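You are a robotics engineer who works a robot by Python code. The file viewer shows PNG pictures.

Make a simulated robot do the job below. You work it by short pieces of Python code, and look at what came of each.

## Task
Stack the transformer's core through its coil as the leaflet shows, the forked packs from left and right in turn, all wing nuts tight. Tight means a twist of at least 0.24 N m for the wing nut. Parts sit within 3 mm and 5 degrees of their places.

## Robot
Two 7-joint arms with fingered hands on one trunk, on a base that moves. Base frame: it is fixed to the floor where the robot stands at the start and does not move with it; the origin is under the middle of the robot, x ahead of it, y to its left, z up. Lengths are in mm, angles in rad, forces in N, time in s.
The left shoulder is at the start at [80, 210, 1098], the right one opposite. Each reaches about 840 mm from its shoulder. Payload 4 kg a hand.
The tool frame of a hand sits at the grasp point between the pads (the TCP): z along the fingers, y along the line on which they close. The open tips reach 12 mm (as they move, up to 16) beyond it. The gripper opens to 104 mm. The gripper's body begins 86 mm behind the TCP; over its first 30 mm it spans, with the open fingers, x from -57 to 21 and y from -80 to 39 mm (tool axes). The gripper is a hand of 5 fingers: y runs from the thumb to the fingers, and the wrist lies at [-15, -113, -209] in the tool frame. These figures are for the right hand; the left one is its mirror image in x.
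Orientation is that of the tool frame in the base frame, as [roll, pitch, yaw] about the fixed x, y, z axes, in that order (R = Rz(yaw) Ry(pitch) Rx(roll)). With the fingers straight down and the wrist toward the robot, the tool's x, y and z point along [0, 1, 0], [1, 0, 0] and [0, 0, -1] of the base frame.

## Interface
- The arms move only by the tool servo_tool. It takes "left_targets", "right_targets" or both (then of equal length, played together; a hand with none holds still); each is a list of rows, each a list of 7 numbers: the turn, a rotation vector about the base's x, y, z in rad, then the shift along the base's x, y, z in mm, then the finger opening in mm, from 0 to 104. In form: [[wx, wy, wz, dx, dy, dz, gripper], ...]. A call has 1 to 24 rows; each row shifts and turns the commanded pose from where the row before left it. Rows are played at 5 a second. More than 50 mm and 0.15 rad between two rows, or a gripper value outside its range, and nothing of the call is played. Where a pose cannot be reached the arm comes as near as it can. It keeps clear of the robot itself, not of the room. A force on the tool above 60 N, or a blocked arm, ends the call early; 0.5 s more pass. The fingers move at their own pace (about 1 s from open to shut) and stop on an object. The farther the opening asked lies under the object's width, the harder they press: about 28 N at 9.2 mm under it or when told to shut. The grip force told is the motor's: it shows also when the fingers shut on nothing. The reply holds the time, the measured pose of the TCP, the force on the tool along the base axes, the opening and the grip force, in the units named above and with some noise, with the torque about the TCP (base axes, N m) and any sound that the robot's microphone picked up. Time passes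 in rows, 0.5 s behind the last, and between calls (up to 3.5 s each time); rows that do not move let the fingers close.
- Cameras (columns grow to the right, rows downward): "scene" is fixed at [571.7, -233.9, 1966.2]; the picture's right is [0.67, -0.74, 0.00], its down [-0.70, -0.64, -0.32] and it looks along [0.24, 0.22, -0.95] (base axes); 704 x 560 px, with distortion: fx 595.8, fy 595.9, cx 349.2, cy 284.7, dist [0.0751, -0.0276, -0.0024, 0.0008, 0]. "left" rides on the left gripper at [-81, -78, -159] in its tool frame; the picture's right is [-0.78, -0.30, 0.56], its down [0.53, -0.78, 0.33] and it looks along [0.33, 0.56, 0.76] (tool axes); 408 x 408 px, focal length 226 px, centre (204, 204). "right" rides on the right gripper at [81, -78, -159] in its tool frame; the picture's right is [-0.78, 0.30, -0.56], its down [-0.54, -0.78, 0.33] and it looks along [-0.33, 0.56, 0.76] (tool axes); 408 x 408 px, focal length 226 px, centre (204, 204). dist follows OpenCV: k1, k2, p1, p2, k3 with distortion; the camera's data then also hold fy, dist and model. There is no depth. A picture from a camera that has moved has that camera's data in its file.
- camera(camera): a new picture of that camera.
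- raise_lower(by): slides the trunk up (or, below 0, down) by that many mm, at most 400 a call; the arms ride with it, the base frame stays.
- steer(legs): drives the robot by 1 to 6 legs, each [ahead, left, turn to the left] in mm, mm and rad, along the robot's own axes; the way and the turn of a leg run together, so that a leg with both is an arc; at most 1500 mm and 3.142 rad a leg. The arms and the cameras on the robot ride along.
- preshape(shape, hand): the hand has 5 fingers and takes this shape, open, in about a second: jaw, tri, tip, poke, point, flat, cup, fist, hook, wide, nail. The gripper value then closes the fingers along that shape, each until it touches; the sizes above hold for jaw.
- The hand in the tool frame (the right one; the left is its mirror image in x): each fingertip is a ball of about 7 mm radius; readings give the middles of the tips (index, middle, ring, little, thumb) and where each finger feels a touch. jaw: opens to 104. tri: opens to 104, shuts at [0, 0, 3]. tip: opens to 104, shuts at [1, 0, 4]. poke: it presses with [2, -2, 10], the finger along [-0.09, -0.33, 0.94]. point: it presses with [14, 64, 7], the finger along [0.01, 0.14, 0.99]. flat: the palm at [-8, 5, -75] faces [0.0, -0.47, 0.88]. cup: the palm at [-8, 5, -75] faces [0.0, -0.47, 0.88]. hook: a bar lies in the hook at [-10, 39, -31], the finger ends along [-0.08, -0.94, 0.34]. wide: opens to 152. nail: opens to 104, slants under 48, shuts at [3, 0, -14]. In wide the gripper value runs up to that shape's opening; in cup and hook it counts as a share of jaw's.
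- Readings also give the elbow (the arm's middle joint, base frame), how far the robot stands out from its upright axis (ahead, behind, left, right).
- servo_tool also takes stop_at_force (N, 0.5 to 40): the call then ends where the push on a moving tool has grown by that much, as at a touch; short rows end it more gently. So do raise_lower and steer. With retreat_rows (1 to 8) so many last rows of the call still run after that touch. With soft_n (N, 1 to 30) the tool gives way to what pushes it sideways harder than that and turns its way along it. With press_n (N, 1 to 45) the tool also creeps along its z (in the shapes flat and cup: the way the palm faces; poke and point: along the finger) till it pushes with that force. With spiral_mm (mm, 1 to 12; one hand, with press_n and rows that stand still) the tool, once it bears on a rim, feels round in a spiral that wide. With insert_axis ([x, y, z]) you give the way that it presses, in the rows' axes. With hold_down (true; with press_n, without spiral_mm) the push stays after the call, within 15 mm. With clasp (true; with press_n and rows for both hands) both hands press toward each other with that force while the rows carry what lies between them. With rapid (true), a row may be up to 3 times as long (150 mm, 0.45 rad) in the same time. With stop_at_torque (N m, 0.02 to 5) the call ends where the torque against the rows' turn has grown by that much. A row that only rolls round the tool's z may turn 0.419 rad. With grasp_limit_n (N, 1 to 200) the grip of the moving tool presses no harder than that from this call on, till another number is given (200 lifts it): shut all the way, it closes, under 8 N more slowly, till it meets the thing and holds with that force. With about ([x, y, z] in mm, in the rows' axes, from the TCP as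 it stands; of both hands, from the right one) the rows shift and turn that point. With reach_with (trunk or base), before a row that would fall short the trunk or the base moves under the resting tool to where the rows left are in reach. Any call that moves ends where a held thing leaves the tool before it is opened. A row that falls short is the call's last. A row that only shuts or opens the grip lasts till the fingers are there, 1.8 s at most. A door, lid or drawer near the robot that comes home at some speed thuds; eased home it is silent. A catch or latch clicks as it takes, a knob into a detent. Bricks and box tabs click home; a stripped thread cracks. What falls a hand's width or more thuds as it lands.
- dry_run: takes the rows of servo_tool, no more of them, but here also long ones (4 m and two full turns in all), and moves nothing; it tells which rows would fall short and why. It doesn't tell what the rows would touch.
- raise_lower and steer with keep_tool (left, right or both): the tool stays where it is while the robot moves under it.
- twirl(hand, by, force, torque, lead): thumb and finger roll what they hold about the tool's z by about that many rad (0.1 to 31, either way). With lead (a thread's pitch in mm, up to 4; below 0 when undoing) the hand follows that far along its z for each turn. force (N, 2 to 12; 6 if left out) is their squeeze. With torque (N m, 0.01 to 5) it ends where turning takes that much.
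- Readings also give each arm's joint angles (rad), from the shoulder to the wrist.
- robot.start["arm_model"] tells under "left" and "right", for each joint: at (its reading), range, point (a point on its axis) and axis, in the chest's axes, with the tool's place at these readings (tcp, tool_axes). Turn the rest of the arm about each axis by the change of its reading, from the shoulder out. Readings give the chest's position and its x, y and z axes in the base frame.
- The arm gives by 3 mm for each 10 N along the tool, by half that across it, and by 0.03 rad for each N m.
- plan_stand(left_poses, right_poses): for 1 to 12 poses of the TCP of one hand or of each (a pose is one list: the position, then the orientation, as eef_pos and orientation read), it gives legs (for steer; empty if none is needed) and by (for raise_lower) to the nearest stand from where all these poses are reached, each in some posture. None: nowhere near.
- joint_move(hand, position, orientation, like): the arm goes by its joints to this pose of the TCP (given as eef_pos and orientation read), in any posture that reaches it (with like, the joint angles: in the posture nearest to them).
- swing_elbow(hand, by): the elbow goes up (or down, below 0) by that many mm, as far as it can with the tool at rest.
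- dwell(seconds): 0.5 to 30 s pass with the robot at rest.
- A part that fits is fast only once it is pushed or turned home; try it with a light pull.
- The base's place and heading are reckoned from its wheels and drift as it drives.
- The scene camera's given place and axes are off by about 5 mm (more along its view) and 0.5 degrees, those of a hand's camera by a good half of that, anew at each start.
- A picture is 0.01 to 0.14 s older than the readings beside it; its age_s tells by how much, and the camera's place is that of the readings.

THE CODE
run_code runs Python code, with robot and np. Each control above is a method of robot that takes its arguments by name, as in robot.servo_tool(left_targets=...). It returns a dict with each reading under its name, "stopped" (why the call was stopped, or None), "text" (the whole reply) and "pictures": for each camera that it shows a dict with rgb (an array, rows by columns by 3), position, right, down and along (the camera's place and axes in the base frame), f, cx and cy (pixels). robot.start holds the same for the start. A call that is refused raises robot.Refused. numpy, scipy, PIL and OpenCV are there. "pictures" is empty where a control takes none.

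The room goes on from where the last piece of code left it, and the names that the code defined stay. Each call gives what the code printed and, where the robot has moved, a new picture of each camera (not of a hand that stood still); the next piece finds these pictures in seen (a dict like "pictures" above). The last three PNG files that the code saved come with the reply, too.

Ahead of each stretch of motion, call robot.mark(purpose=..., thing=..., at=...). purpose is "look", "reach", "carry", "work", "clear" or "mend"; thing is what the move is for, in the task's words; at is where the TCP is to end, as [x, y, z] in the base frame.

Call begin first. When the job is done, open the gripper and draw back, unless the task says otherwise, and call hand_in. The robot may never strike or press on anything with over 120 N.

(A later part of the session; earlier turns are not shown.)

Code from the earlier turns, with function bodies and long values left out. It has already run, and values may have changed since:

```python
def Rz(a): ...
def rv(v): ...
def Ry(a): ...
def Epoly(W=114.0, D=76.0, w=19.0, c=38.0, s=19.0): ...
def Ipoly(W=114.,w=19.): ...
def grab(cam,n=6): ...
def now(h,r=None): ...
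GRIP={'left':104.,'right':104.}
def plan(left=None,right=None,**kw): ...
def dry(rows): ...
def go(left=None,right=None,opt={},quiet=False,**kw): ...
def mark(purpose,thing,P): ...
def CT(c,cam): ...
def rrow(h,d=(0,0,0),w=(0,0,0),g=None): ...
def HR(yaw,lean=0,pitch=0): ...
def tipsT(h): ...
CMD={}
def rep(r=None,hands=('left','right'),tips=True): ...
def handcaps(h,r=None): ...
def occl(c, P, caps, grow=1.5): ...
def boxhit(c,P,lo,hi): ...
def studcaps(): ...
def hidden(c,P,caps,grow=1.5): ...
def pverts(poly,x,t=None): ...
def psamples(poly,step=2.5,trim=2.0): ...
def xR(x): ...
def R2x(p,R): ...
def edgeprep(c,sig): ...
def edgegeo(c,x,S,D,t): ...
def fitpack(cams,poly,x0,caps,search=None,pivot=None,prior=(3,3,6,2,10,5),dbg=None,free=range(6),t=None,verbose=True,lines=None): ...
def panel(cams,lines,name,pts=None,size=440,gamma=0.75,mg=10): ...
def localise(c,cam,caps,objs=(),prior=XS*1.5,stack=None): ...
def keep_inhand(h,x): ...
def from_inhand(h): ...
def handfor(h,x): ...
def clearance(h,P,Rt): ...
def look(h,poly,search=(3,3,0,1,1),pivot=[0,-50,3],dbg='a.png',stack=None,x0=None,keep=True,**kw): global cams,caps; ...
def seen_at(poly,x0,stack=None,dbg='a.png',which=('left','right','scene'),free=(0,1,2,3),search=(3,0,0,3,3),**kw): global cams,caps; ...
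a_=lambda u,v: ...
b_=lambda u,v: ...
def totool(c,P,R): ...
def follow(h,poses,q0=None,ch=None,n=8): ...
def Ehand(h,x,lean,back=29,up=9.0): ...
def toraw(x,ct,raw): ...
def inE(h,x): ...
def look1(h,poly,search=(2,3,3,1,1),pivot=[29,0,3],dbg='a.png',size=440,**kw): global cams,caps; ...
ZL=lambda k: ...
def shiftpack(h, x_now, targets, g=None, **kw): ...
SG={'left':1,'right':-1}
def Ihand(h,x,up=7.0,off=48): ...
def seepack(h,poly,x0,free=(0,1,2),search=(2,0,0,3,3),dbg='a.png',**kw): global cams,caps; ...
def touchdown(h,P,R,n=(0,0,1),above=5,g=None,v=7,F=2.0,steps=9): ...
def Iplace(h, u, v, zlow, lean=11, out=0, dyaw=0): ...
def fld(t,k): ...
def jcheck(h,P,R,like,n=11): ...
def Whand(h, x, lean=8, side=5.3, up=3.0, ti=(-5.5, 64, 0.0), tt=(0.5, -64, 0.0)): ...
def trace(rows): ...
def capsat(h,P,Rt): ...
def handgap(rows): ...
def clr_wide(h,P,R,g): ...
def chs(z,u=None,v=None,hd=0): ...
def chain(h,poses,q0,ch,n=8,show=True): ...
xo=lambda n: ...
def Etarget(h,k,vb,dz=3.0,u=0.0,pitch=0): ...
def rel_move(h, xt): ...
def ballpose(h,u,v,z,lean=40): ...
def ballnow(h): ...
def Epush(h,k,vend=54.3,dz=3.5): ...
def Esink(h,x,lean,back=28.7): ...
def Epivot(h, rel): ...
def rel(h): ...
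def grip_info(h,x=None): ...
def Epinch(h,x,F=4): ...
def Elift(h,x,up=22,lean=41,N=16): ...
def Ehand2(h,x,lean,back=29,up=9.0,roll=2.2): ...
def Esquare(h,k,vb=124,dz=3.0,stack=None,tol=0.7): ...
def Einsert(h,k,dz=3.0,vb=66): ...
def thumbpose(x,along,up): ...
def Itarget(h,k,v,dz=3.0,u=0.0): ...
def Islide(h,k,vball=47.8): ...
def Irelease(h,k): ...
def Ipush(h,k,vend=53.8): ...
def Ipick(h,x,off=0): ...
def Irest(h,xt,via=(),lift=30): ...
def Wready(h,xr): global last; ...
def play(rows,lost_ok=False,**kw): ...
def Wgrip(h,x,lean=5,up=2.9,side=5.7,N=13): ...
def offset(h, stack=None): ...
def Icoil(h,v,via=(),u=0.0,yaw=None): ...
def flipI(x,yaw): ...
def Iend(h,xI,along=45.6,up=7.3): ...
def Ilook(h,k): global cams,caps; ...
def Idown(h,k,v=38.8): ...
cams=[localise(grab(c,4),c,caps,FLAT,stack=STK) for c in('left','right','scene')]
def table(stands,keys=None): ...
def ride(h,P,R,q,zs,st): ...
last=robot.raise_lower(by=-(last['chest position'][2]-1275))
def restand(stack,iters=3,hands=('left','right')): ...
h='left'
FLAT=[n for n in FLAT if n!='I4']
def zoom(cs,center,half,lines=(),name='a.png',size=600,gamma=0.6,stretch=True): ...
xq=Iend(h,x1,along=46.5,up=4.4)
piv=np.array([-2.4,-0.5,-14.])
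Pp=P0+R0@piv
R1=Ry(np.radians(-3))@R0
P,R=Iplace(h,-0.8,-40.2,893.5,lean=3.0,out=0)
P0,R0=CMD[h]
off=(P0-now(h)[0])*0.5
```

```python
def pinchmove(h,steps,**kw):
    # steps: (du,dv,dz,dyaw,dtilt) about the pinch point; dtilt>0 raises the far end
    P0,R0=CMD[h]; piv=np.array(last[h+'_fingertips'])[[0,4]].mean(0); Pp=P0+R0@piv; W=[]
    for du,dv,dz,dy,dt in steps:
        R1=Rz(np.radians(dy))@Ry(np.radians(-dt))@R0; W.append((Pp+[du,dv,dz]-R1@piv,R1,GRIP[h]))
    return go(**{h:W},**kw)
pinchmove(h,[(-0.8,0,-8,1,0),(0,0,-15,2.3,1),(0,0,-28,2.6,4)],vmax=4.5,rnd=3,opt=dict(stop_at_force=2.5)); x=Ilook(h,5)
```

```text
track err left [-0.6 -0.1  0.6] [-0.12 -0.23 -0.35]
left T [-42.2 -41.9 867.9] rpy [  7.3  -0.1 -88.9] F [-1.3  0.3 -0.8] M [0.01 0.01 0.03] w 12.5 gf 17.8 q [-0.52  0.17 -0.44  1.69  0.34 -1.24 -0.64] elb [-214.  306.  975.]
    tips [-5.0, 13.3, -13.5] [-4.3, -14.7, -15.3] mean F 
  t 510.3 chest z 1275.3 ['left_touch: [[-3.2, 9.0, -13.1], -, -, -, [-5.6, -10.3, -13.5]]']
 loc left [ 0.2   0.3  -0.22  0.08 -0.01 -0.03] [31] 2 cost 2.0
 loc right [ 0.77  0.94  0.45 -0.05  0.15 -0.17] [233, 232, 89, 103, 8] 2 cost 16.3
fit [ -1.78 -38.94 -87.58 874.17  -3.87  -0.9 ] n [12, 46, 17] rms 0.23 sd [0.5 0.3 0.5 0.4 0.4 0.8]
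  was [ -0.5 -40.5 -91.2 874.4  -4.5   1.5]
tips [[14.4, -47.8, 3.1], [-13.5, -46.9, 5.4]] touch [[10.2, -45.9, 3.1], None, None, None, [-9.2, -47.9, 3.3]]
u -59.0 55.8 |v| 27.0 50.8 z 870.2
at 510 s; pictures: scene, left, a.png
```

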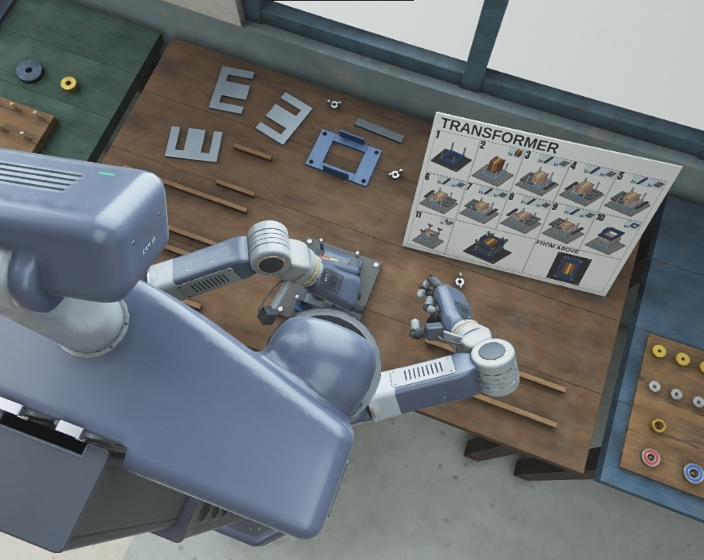

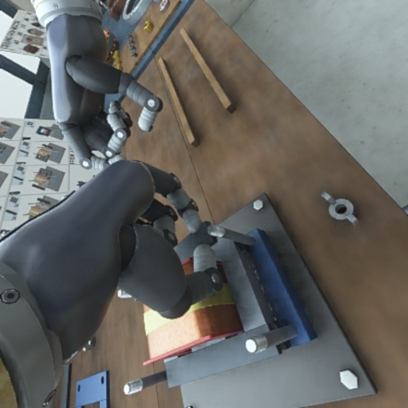

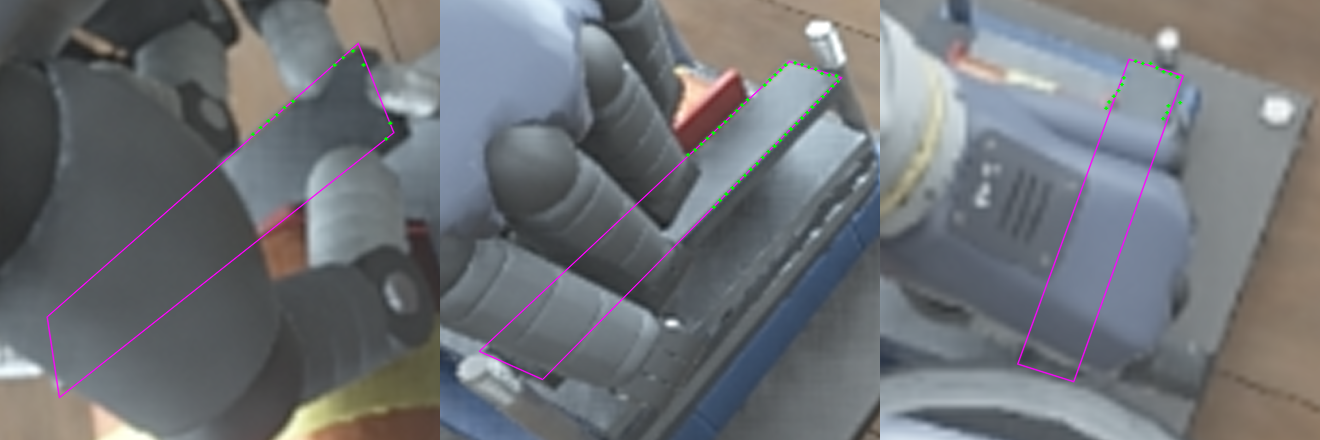

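```python
pinchmove(h,[(0.7,0.3,-6,-1,0.5),(0.8,1.0,-20,-1.5,1.5)],vmax=4.5,rnd=3,opt=dict(stop_at_force=2.8,lost_ok=True)); print(from_inhand(h).round(1))
if not last['stopped']:
    play({h:[rrow(h,(0,0,-1.1))]*7},stop_at_force=2.4,lost_ok=True); print(from_inhand(h).round(1))
x=Ilook(h,5)
```

```text
left T [-40.1 -41.2 851.6] rpy [  8.1  -0.1 -89.9] F [-1.8 -1.9 -3.3] M [-0.02 -0.03  0.13] w 10.4 gf 18.1 q [-0.52  0.15 -0.44  1.66  0.34 -1.19 -0.68] elb [-224.  311.  973.]
    tips [-4.8, 9.7, -16.6] [-5.3, -15.8, -12.2] mean F 
  t 512.1 chest z 1275.3 ['left_touch: [[-3.8, 5.1, -12.2], -, -, -, [-2.1, -11.1, -4.4]]', "stopped in row 7 (left hand): the force on the tool changed by as much as was asked; the commanded pose now lies on the row's line, as far along as the tool got"]
[  0.4 -38.9 -88.5 858.4  -3.1  -0.9]
 loc left [ 0.91  0.03  0.31  0.02 -0.11 -0.03] [31] 2 cost 2.4
 loc right [ 0.73  0.84  0.47 -0.05  0.15 -0.18] [233, 232, 122, 102, 8] 2 cost 15.8
fit [ -3.66 -36.79 -89.3  858.12  -8.21  -3.73] n [7, 20, 7] rms 0.44 sd [1.6 0.9 1.2 0.9 1.7 4. ]
  was [  0.4 -38.9 -88.5 858.4  -3.1  -0.9]
tips [[14.2, -44.4, 2.0], [-11.6, -43.6, -0.7]] touch [[9.3, -42.2, -1.6], None, None, None, [-7.3, -38.3, -7.6]]
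u -60.2 53.7 |v| 26.8 46.4 z 849.4
at 512 s; pictures: scene, left, a.png
```

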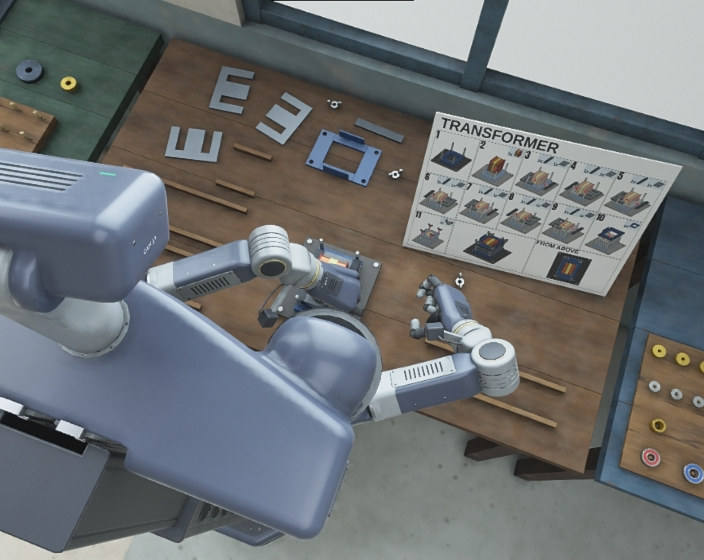

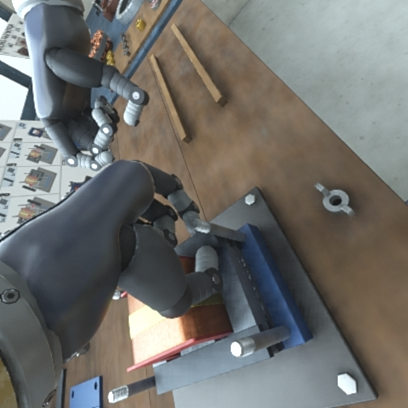

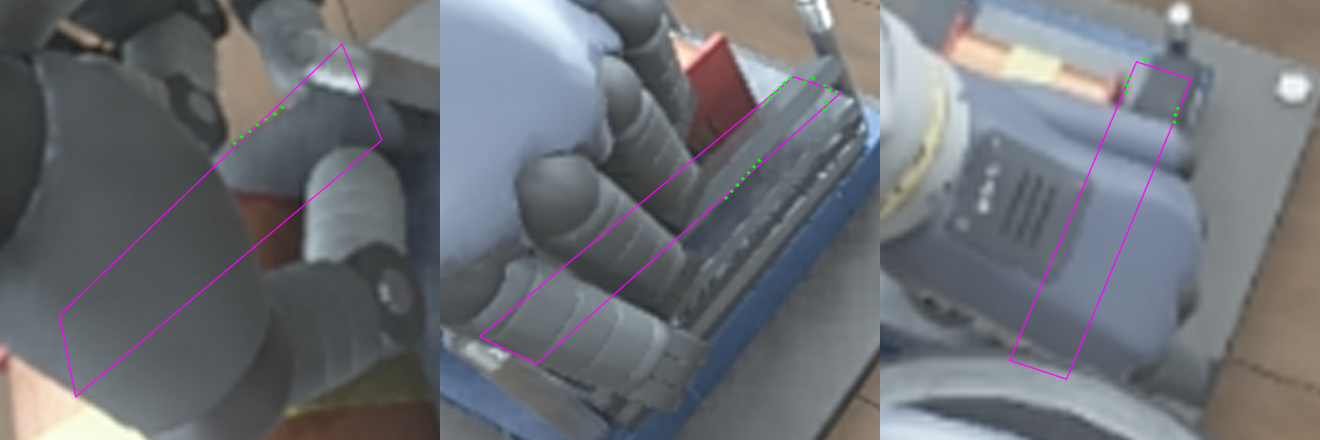

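```python
caps=handcaps('left')+handcaps('right')+studcaps()
cl=localise(grab('left',10),'left',caps,FLAT,stack=24); cr=localise(grab('right',10),'right',caps,FLAT,stack=24); cs=CT(grab('scene',10),'scene')
home=np.vstack(pverts(Ipoly(),np.array([0,-38,90,ZL(5),0,0.]),6)[:2])
zoom([cr],[0,-38,860],75,lines=[(home,(255,0,255))],size=1000,name='a.png')
zoom([cl,cs],[-20,-38,860],85,lines=[(home,(255,0,255))],size=750,name='b.png')
P,R=now(h); print([None if t is None else (P+R@np.array(t)).round(1) for t in last['left_touch']], tipsT(h).round(1))
```

```text
loc left [ 0.92 -0.01  0.28  0.02 -0.11 -0.03] [31] 2 cost 2.3
 loc right [ 0.73  0.82  0.45 -0.05  0.15 -0.18] [233, 232, 122, 102, 8] 2 cost 15.8
[array([-45.5, -46.3, 863.2]), None, None, None, array([-42.8, -30.1, 855.6])] [[-47.1 -50.9 867.4]
 [-40.3 -38.7 911.4]
 [-25.1 -37.2 920.4]
 [-13.2 -34.6 926.9]
 [-47.1 -25.4 862.9]]
at 512 s; pictures: a.png, b.png
```

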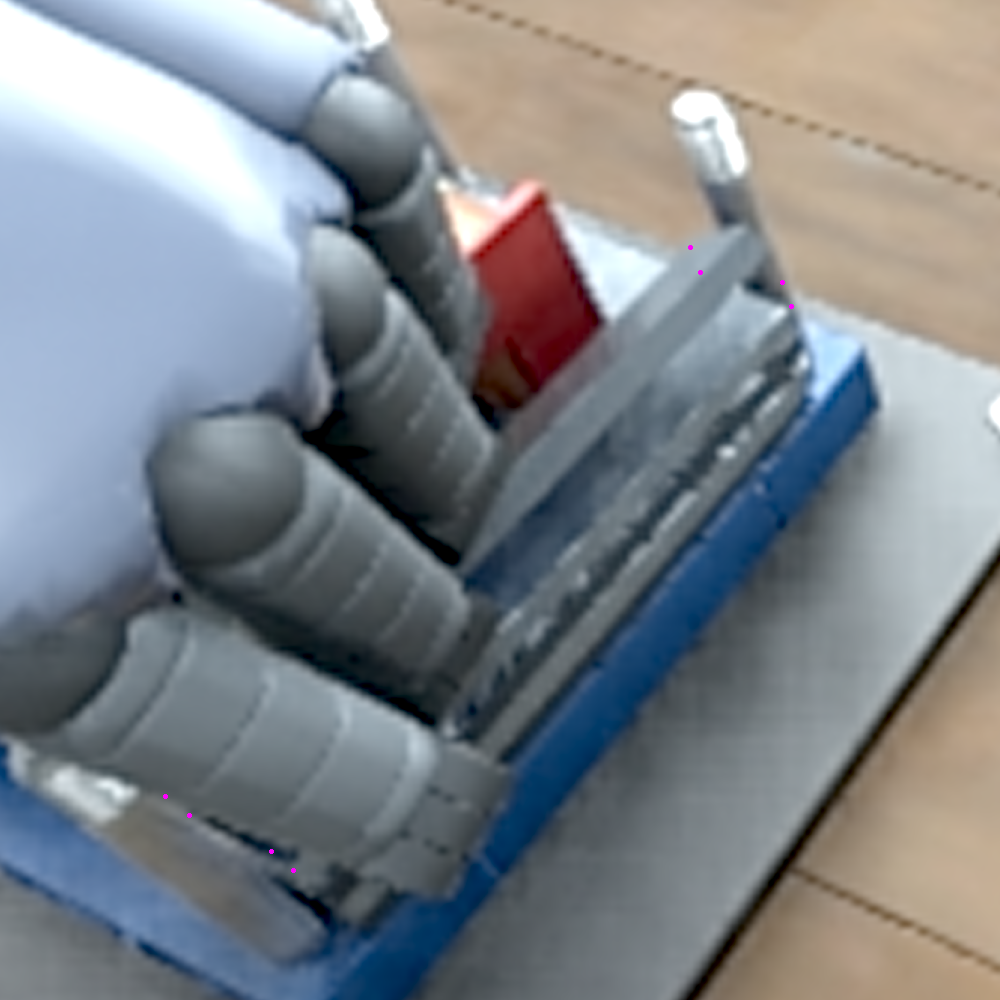

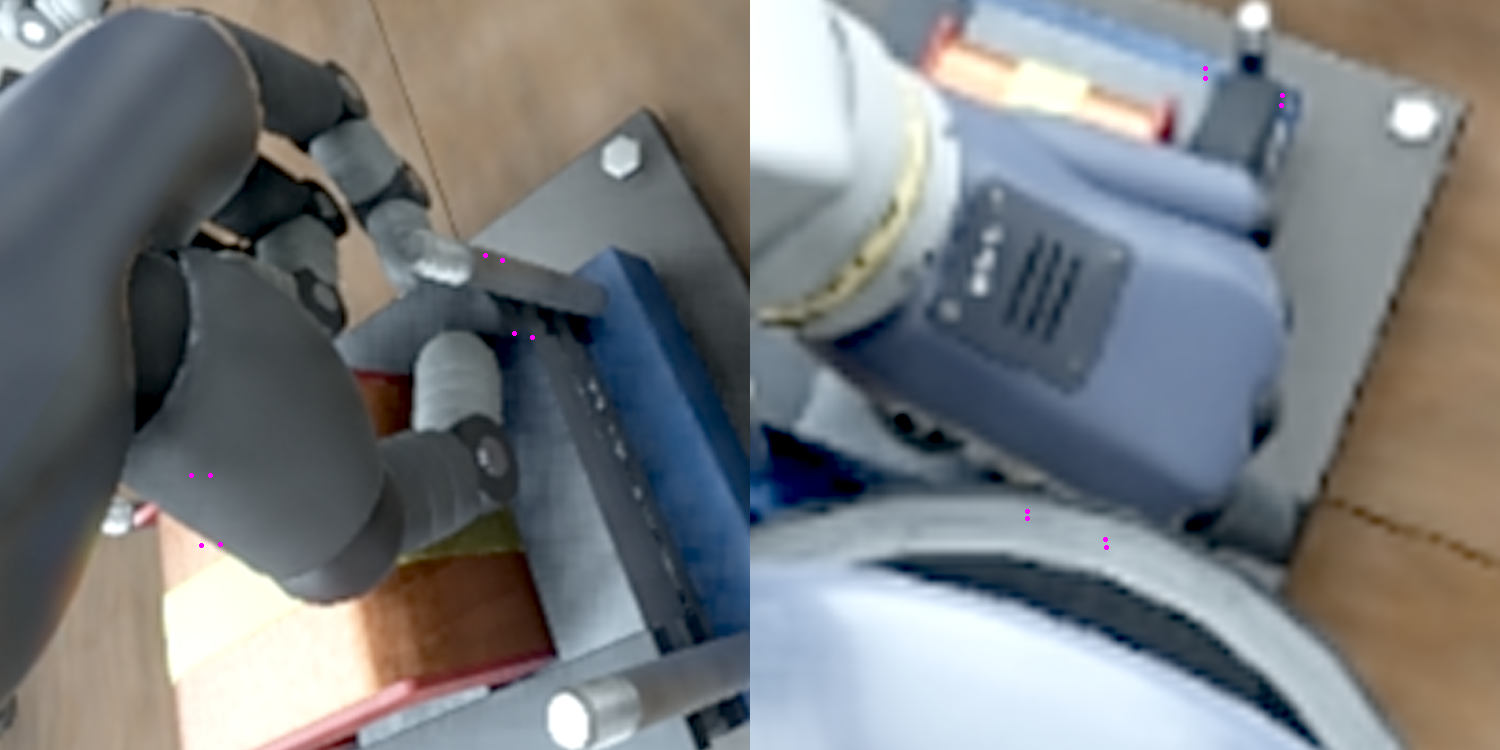

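```python
mark('carry','straight pack',CMD[h][0]+[0,1.5,-2])
play({h:[rrow(h,(0,0.8,-1),g=16),rrow(h,(0,0.8,-1),g=20),rrow(h,(0,0,0),g=25),rrow(h,g=25)]},lost_ok=True,grasp_limit_n=6)
x5=seen_at(Ipoly(),np.array([0,-39,-90,ZL(5),0,0.]),stack=24,free=(0,1,2),search=(3,0,0,1,3),dbg='b.png')
zoom([cams[1]],[0,-38,860],75,lines=[(home,(255,0,255))],size=800,name='a.png')
```

```text
track err left [-1.4  0.5  0.7] [ 0.12 -0.46 -0.15]
left T [-41.5 -39.1 850.3] rpy [  8.5   0.  -90. ] F [-4.8  0.5 -2. ] M [-0.07 -0.13  0.19] w 28.7 gf 0.1 q [-0.52  0.14 -0.44  1.66  0.33 -1.18 -0.68] elb [-223.  311.  972.]
    tips [-1.8, 20.2, -13.7] [-1.8, -22.5, -16.6] mean F [-3.55 -0.66 -0.81]
  t 513.8 chest z 1276.4 ['left_touch: [-, -, -, -, [8.7, -44.5, -22.1]]']
 loc left [ 0.59 -0.18  0.14  0.01 -0.07 -0.07] [31] 2 cost 2.1
 loc right [ 0.95  1.31  0.44  0.07  0.14 -0.17] [231, 232, 135, 101, 7] 2 cost 15.2
fit [ -2.21 -42.55 -95.69 851.13   0.     0.  ] n [16, 46, 20] rms 0.27 sd [0.4 0.1 0.2]
at 514 s; pictures: scene, left, b.png, a.png
```

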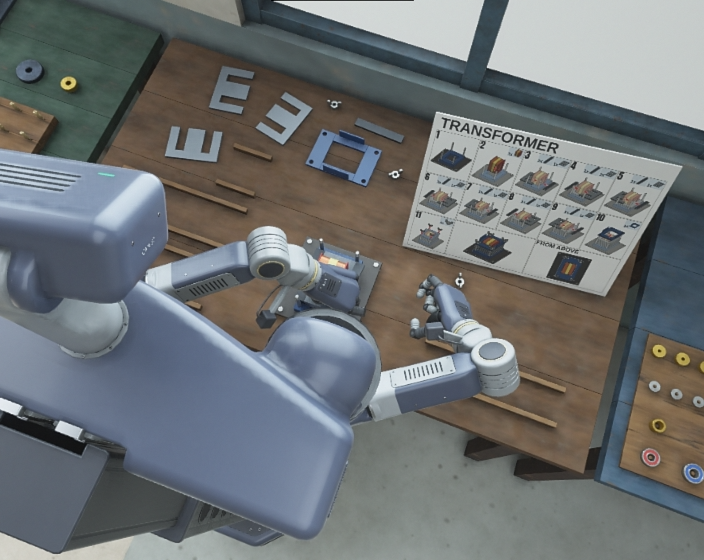

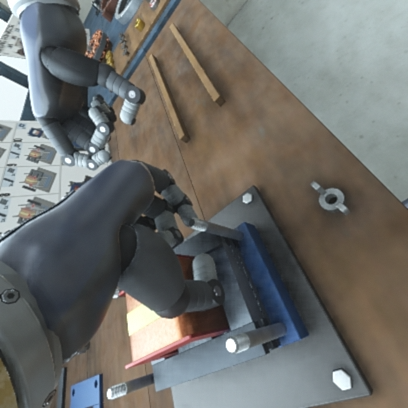

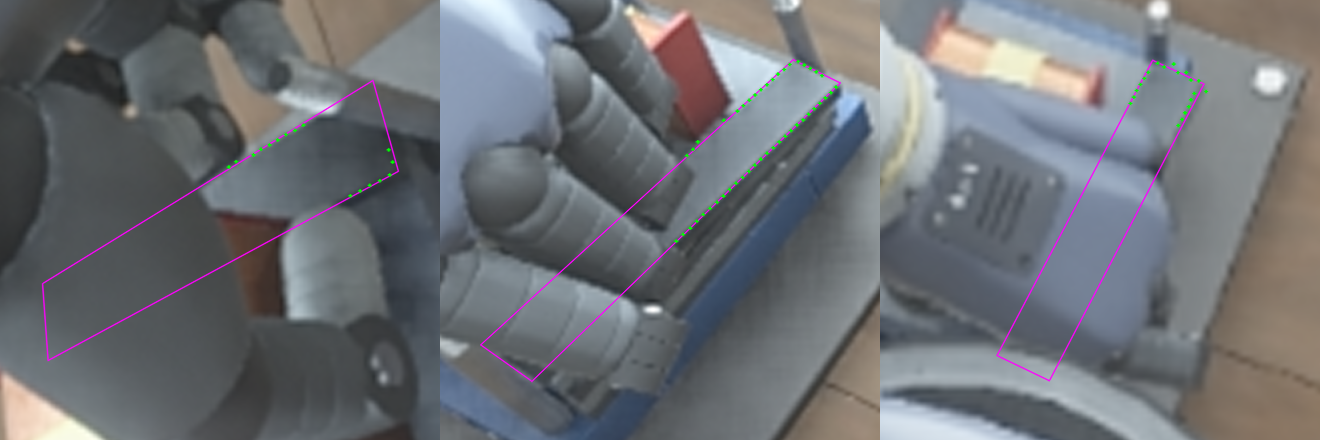

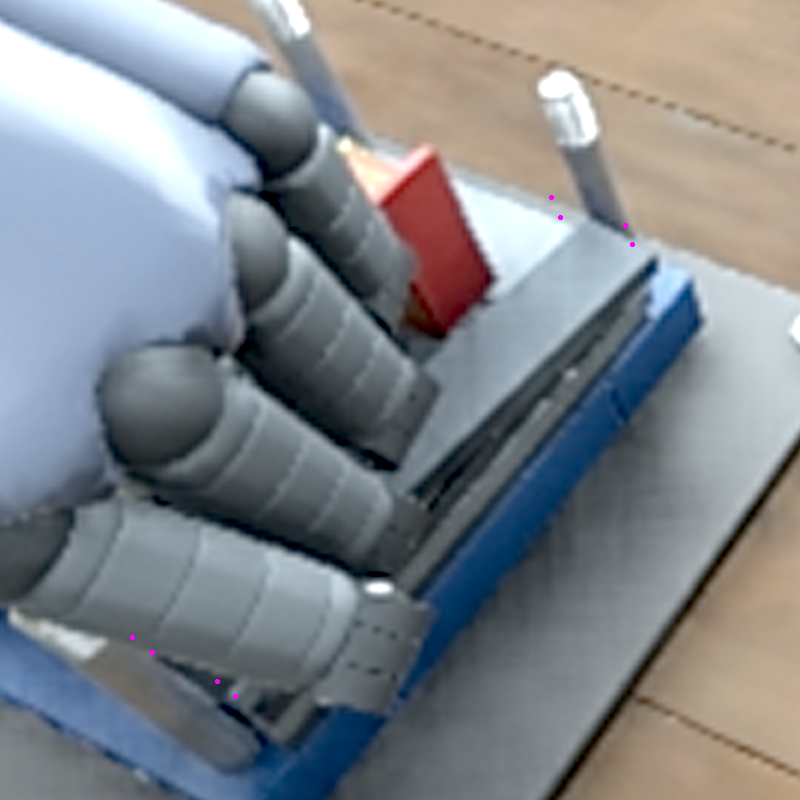

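```python
STK=30
mark('clear','straight pack',CMD[h][0]+[-3,0,60])
play({h:[rrow(h,(-2.6,0,1.0)),rrow(h,(-0.8,0,5)),rrow(h,(0,0,10)),rrow(h,(0,0,14)),rrow(h,(0,0,15)),rrow(h,(0,0,15))]},lost_ok=True,grasp_limit_n=20,quiet=True); print(last['stopped']); assert not last['stopped'] or 'held' in last['stopped']
xc=seen_at(Epoly(),xo('Ec'),stack=30,which=('scene',),free=(0,1,2))
Pc,Rc_=Ehand2('left',xc,35,back=29.5,up=15,roll=1.3)
Wl=[(CMD[h][0]+[10,30,35],HR(-80,3),30),(np.array([60,200,945.]),HR(5,-8),35),(Pc+[-25,-25,90],Rz(np.radians(-8))@Rc_,39.5),(Pc+[0,0,22],Rc_,39.5)]
A,RA=ballpose('right',4,110,ZL(5)+28); B,RB2=ballpose('right',4,70,ZL(5)+4.3)
Wr=[(A,RA,40),(B,RB2,40)]
rows=plan(left=Wl,right=Wr,vmax=36,rnd=30); print(len(rows['left']),handgap(rows)); dry(rows)
```

```text
None
fit [167.99 390.16  13.75 801.22   0.     0.  ] n [233] rms 0.11 sd [0.2 0.2 0.2]
30 [102. 120. 138. 148. 160. 174. 190. 207. 226. 238. 242. 247. 253. 259. 266. 273. 281. 290. 300. 311. 316. 313. 310. 309. 310. 312. 318. 312. 307. 304.]
30 rows; dry: every row is in reach
left fingertips at the last pose, as now bent (base frame): [[862.0, 515.0, 838.0], [854.0, 480.0, 860.0], [840.0, 467.0, 857.0], [830.0, 458.0, 856.0], [885.0, 481.0, 840.0]]
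right fingertips at the last pose, as now bent (base frame): [[892.0, 2.0, 855.0], [873.0, -36.0, 874.0], [877.0, -54.0, 871.0], [880.0, -66.0, 868.0], [840.0, -19.0, 856.0]]
at 515 s; pictures: scene, left, a.png
```

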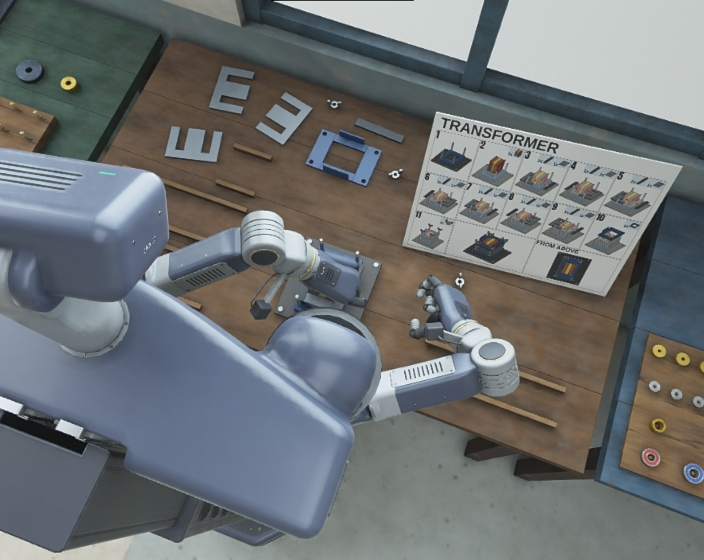

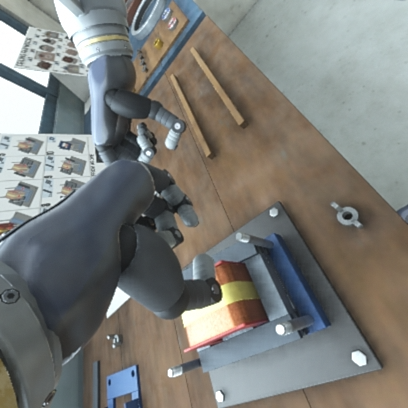

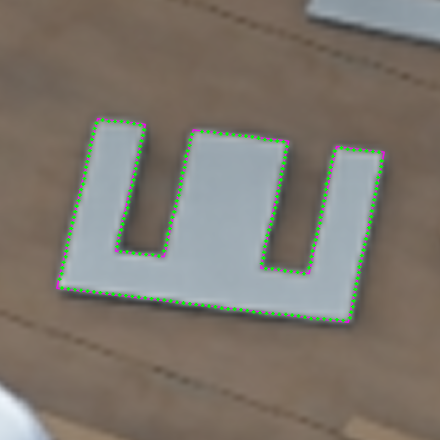

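```python
mark('reach','forked pack and straight pack',Pc)
play(rows,lost_ok=True)
x5=seen_at(Ipoly(),x5,stack=24,free=(0,1,2),search=(2,0,0,2,2),which=('right','scene'),dbg='b.png')
o,c1=offset('right',30); print('offset',o.round(1),'tips',tipsT('right')[[0,4]].round(1))
xe=seepack('left',Epoly(),xc,free=(0,1,2,3)); print(inE('left',xe))
```

```text
track err left [-0.7 -0.9  1. ] [ 0.46 -0.18 -0.01]
  track err right [0.  0.  0.6] [-0.07  0.12  0.19]
  track err left [-1.2 -0.2 -0. ] [ 0.    0.04 -0.24]
  track err right [-0.   1.3 -0. ] [0.17 0.1  0.12]
left T [201.7 398.7 825.5] rpy [-34.9   1.2 103.5] F [ 0.1  0.1 -0.1] M [ 0.    0.   -0.01] w 38.2 gf 0.1 q [-0.1   0.24 -0.08  1.3  -0.81 -1.36  2.3 ] elb [-198.  313.  980.]
    tips [-0.3, 25.5, -13.6] [-1.5, -26.5, -15.1] mean F 
right T [  4.4 -61.5 843.5] rpy [40.2  0.1  0.2] F [-0.2 -0.   1.1] M [-0.01  0.01 -0.02] w 40.8 gf 0.0 q [ 0.48 -0.38  0.12  1.85  0.96 -1.29 -0.53] elb [-362.  -44. 1004.]
    tips [1.2, 27.7, -14.0] [1.2, -27.3, -15.3] mean F 
  t 523.0 chest z 1275.9 []
 loc right [ 0.67  1.42 -0.34  0.01  0.2   0.  ] [232, 233, 110, 99, 6] 1 cost 20.3
fit [ -2.   -42.41 -95.78 851.13   0.     0.  ] n [84, 81] rms 0.21 sd [0.3 0.1 0.1]
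 loc right [ 0.66  1.43 -0.33  0.    0.2   0.  ] [232, 233, 110, 99, 6] 1 cost 20.2
offset [ 0.   1.4 -0.6] tips [[ 32.1 -69.6 854.9]
 [-22.9 -70.5 856. ]]
fit [168.3  388.53  13.83 800.85   0.     0.  ] n [136] rms 0.27 sd [0.1 0.2 0.2 0.4]
  diff [ 0.3 -1.6  0.1 -0.4  0.   0. ]
[[27.4, 27.7, 35.4], [27.3, -24.3, 38.5]]
at 523 s; pictures: scene, right, left, b.png, a.png
```

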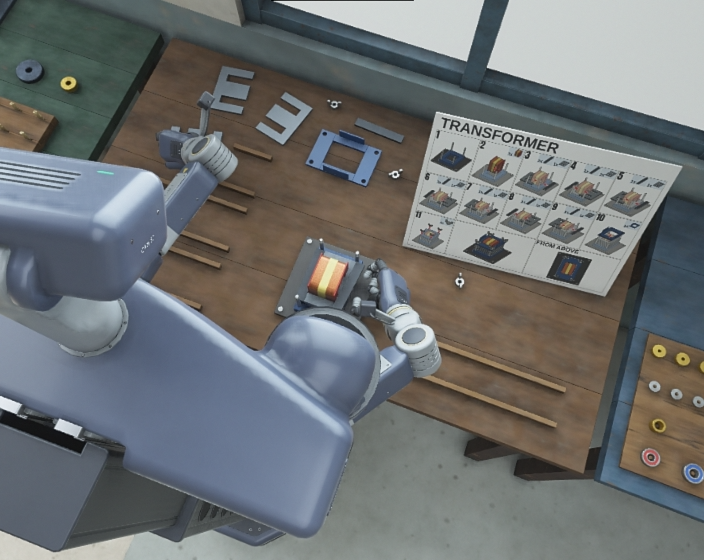

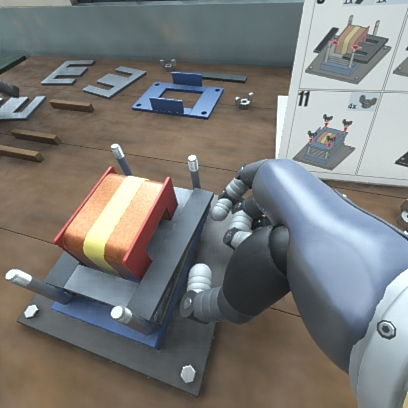

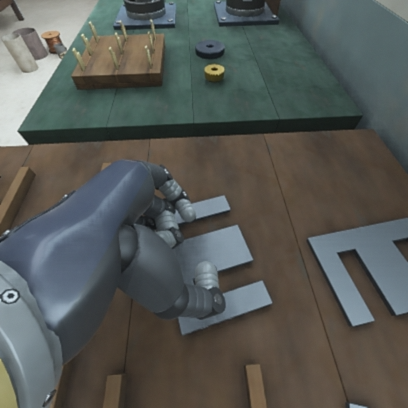

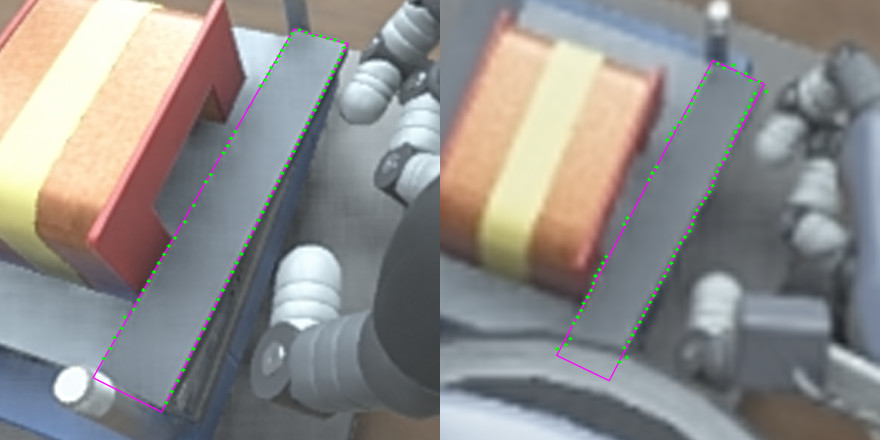

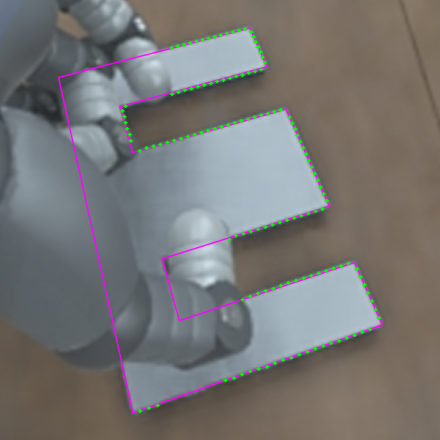

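```python
h='left'; P,R=Ehand2(h,xe,35,back=29.5,up=15,roll=1.3); off=(CMD[h][0]-now(h)[0])*0.5
b=ballnow('right'); dv=-b[1]-56.2-(CMD['right'][0]-now('right')[0])[1]*0.5
Pr,Rr_=CMD['right']; mark('work','straight pack',Pr+[1,dv,0])
go(left=[(P+off,R,39.5)],right=[(Pr+[1.0,dv,0],Rr_,40)],vmax=4.2,opt=dict(stop_at_force=3.5))
x5=seen_at(Ipoly(),np.array([-1,-38,-90,ZL(5),0,0.]),stack=24,free=(0,1,2),search=(2,0,0,2,2),which=('right','scene'),dbg='b.png')
xe=seepack(h,Epoly(),xe,free=(0,1,2,3),search=None); print(inE(h,xe))
```

```text
track err left [-0.3  0.4  0.2] [ 0.03  0.11 -0.41]
  track err right [-1.4 -0.7 -0.5] [0.09 0.05 0.  ]
left T [203.5 398.  803.3] rpy [-34.9   1.2 103.4] F [ 0.4 -0.4  0. ] M [ 0.01  0.04 -0.03] w 38.2 gf 0.0 q [-0.1   0.24 -0.08  1.23 -0.82 -1.32  2.36] elb [-196.  313.  975.]
    tips [-0.3, 25.5, -13.6] [-1.5, -26.5, -15.1] mean F 
right T [  4.  -48.7 843. ] rpy [40.2  0.1  0.1] F [ 0.2 -2.   0.1] M [0.   0.01 0.02] w 41.0 gf 0.2 q [ 0.47 -0.4   0.08  1.86  0.94 -1.24 -0.51] elb [-367.  -39. 1003.]
    tips [1.2, 27.7, -14.0] [1.2, -27.3, -15.3] mean F 
  t 524.9 chest z 1275.9 ['right_touch: [[5.0, 23.9, -5.9], -, -, -, [6.9, -23.1, -8.0]]']
 loc right [ 0.91  1.35 -0.06 -0.01  0.12 -0.16] [233, 232, 79, 96] 1 cost 17.7
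fit [ -1.48 -38.18 -89.96 851.13   0.     0.  ] n [80, 68] rms 0.29 sd [0.5 0.1 0.1]
fit [167.01 388.8   13.72 798.48   0.     0.  ] n [126] rms 0.25 sd [0.1 0.2 0.2 0.3]
  diff [-1.3  0.3 -0.1 -2.4  0.   0. ]
[[30.3, 26.0, 15.6], [30.1, -25.9, 18.6]]
at 525 s; pictures: scene, right, left, b.png, a.png
```

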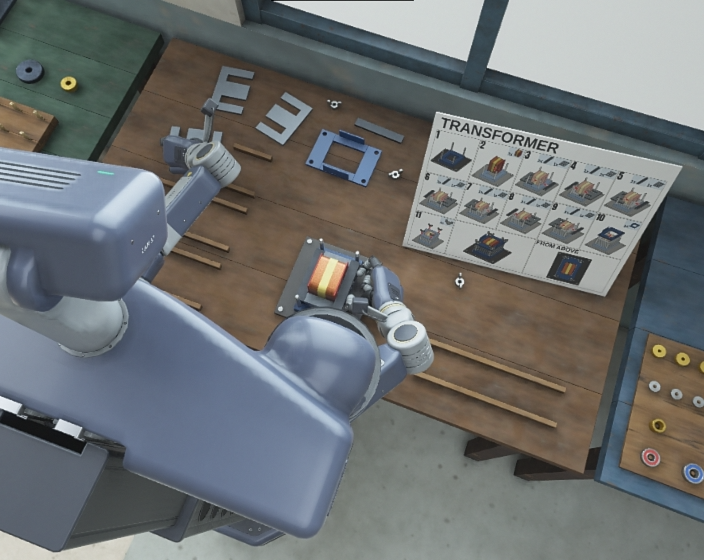

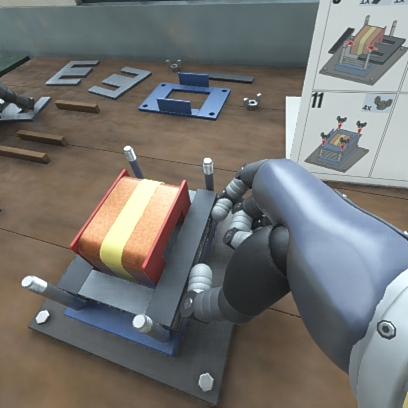

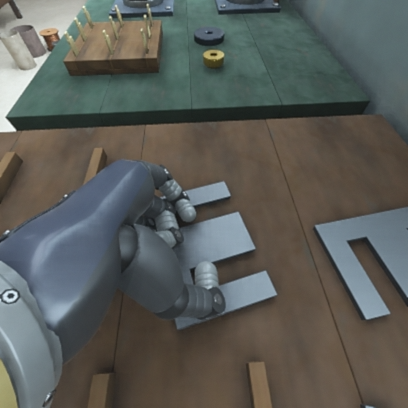

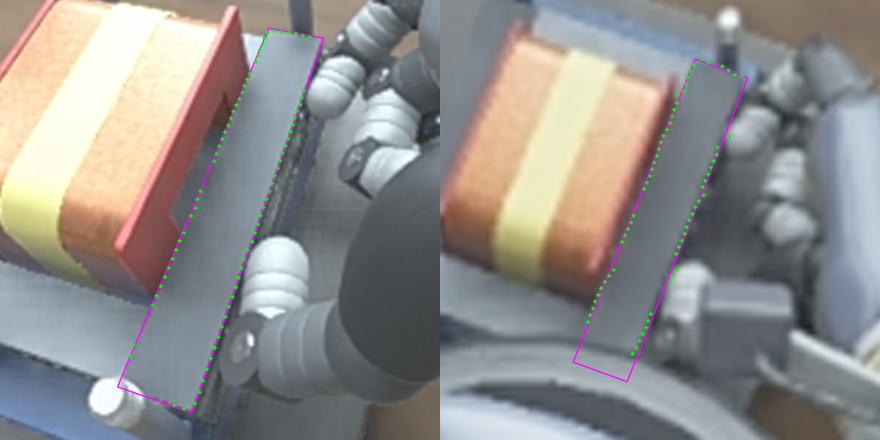

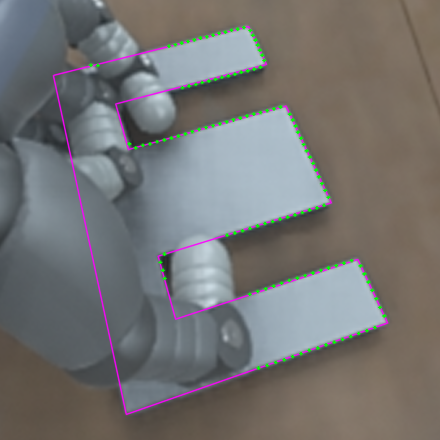

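```python
h='left'; mark('reach','forked pack',CMD[h][0]-[0,0,7])
play({h:[rrow(h,(0,0,-1.1))]*3,'right':[rrow('right',(0,-4,1)),rrow('right',(0,-7,2)),rrow('right',(0,-4,1))]},quiet=True)
play({h:[rrow(h,(0,0,-1.1))]*9},stop_at_force=2.0,quiet=True); print(last['stopped'],inE(h,xe))
play({h:[rrow(h,g=35)]*4},press_n=5,insert_axis=[0,0,-1],grasp_limit_n=6,quiet=True); rep(hands=[h])
x_=seepack(h,Epoly(),xe,free=(0,1,2,3),search=None); grip_info(h,x_)
```

```text
stopped in row 3 (left hand): the force on the tool changed by as much as was asked; the commanded pose now lies on the row's line, as far along as the tool got [[29.7, 26.4, 12.8], [29.6, -27.9, 15.2]]
left T [202.7 396.3 797.7] rpy [-34.9   1.  103.6] F [-0.6  1.4  4.6] M [0.1  0.08 0.04] w 35.5 gf 1.0 q [-0.11  0.25 -0.08  1.2  -0.83 -1.31  2.37] elb [-195.  313.  978.]
    tips [-2.3, 24.5, -14.5] [-1.6, -23.9, -16.1] mean F [-0.06  1.75  4.98]
  t 529.0 chest z 1276.0 ['left_touch: [[3.4, 40.8, -13.1], -, -, -, [3.2, -37.2, -10.3]]']
fit [166.71 386.95  13.8  799.8    0.     0.  ] n [122] rms 0.26 sd [0.1 0.2 0.2 0.3]
  diff [-0.3 -1.9  0.1  1.3  0.   0. ]
tips [[30.8, 25.2, 10.7], [29.2, -23.1, 12.4]] touch [[27.0, 41.5, 6.0], None, None, None, [28.5, -36.6, 5.2]]
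at 529 s; pictures: scene, right, left, a.png
```

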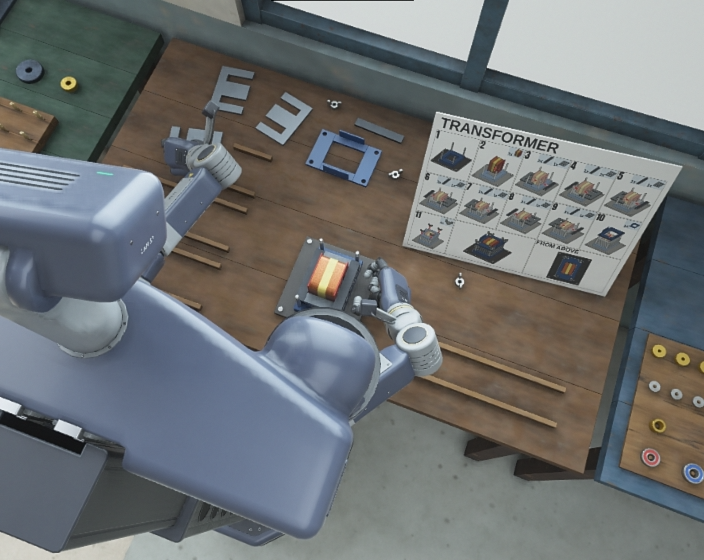

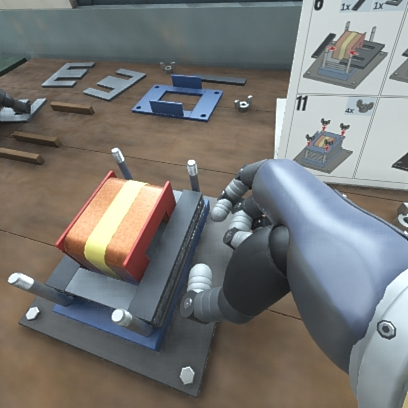

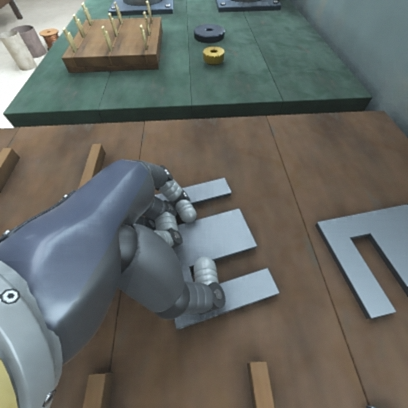

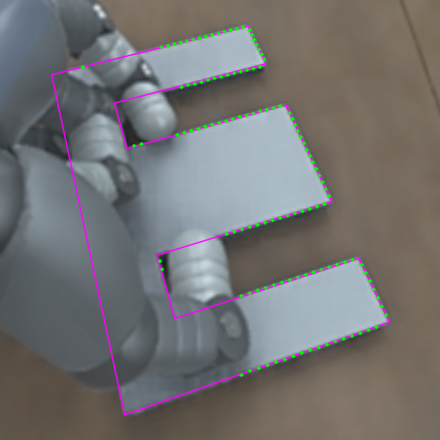

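```python
xe=x_.copy()
play({h:[rrow(h,g=18)]*2},press_n=5,insert_axis=[0,0,-1],grasp_limit_n=20,quiet=True); rep(hands=[h])
xe=seepack(h,Epoly(),xe,free=(0,1,2,3),search=None); grip_info(h,xe); keep_inhand(h,xe)
```

```text
left T [202.4 396.2 797.9] rpy [-34.8   1.1 103.5] F [-0.3  0.6  5. ] M [0.03 0.06 0.  ] w 34.4 gf 15.9 q [-0.11  0.25 -0.08  1.2  -0.83 -1.31  2.37] elb [-195.  313.  978.]
    tips [-2.3, 24.5, -14.5] [-2.3, -24.1, -15.4] mean F [-0.94  1.7   4.83]
  t 529.9 chest z 1276.0 ['left_touch: [[2.3, 20.2, -9.0], -, -, -, [1.1, -18.4, -8.1]]']
fit [166.63 386.85  13.81 799.72   0.     0.  ] n [124] rms 0.25 sd [0.1 0.2 0.2 0.3]
  diff [-0.1 -0.1  0.  -0.1  0.   0. ]
tips [[30.8, 25.4, 10.9], [30.0, -23.2, 12.6]] touch [[30.1, 20.9, 3.9], None, None, None, [31.4, -17.7, 4.6]]
at 530 s; pictures: scene, a.png
```

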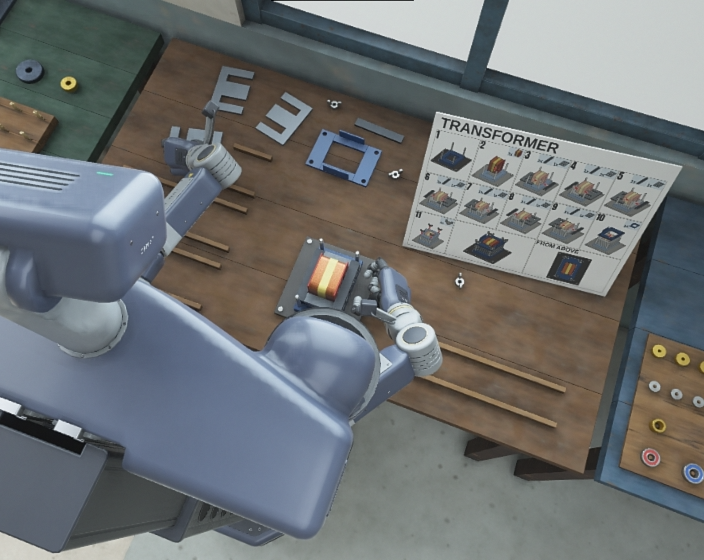

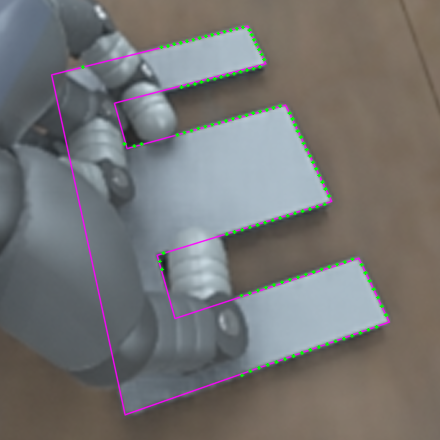

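```python
play({h:[rrow(h,g=18)]*2},press_n=5,insert_axis=[0,0,-1],grasp_limit_n=20,quiet=True); print(last[h+'_gripper_width'],last[h+'_gripper_force']); grip_info(h,xe); keep_inhand(h,xe)
FLAT=[n for n in FLAT if n!='Ec']
def Elift2(h,xe,dl=3,dz=14):
    s=SG[h]; P0,R0=CMD[h]; piv=np.array([2.0*s,0,-7.5]); Pp=P0+R0@piv; R1=rv(xR(xe)[:,1]*np.radians(-dl))@R0
    mark('carry','forked pack',Pp+[0,0,dz]-R1@piv)
    go(**{h:[(Pp+[0,0,dz]-R1@piv,R1,18)]},vmax=4,quiet=True); rep(hands=[h])
    x=look1(h,Epoly(),search=(2,6,3,1,1)); grip_info(h); print('rel',rel(h)); return x
assert last[h+'_gripper_force']>15
x=Elift2(h,xe)
```

```text
34.2 20.2
tips [[30.7, 25.3, 10.9], [30.4, -22.6, 11.7]] touch [[30.4, 20.4, 2.9], None, None, None, [32.2, -17.3, 3.5]]
left T [205.6 396.1 811.3] rpy [-37.7   1.3 103.6] F [-0.8  0.1 -2.1] M [0.05 0.02 0.02] w 32.0 gf 20.4 q [-0.11  0.22 -0.09  1.25 -0.85 -1.3   2.4 ] elb [-202.  312.  974.]
    tips [-2.9, 24.4, -12.8] [-2.5, -23.6, -14.0] mean F 
  t 532.0 chest z 1275.8 ['left_touch: [[0.8, 19.8, -6.6], -, -, -, [2.1, -18.1, -7.5]]']
fit [170.57 388.25  12.51 812.79   0.63   3.25] n [131] rms 0.33 sd [0.2 0.2 0.2 0.9 0.4 0.7]
  was [169.8 386.7  14.  811.3  -0.2  -2.9]
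tips [[29.3, 24.7, 11.3], [29.1, -23.2, 13.6]] touch [[30.6, 19.9, 4.3], None, None, None, [29.7, -18.0, 5.5]]
rel 41.0
at 532 s; pictures: scene, left, a.png
```

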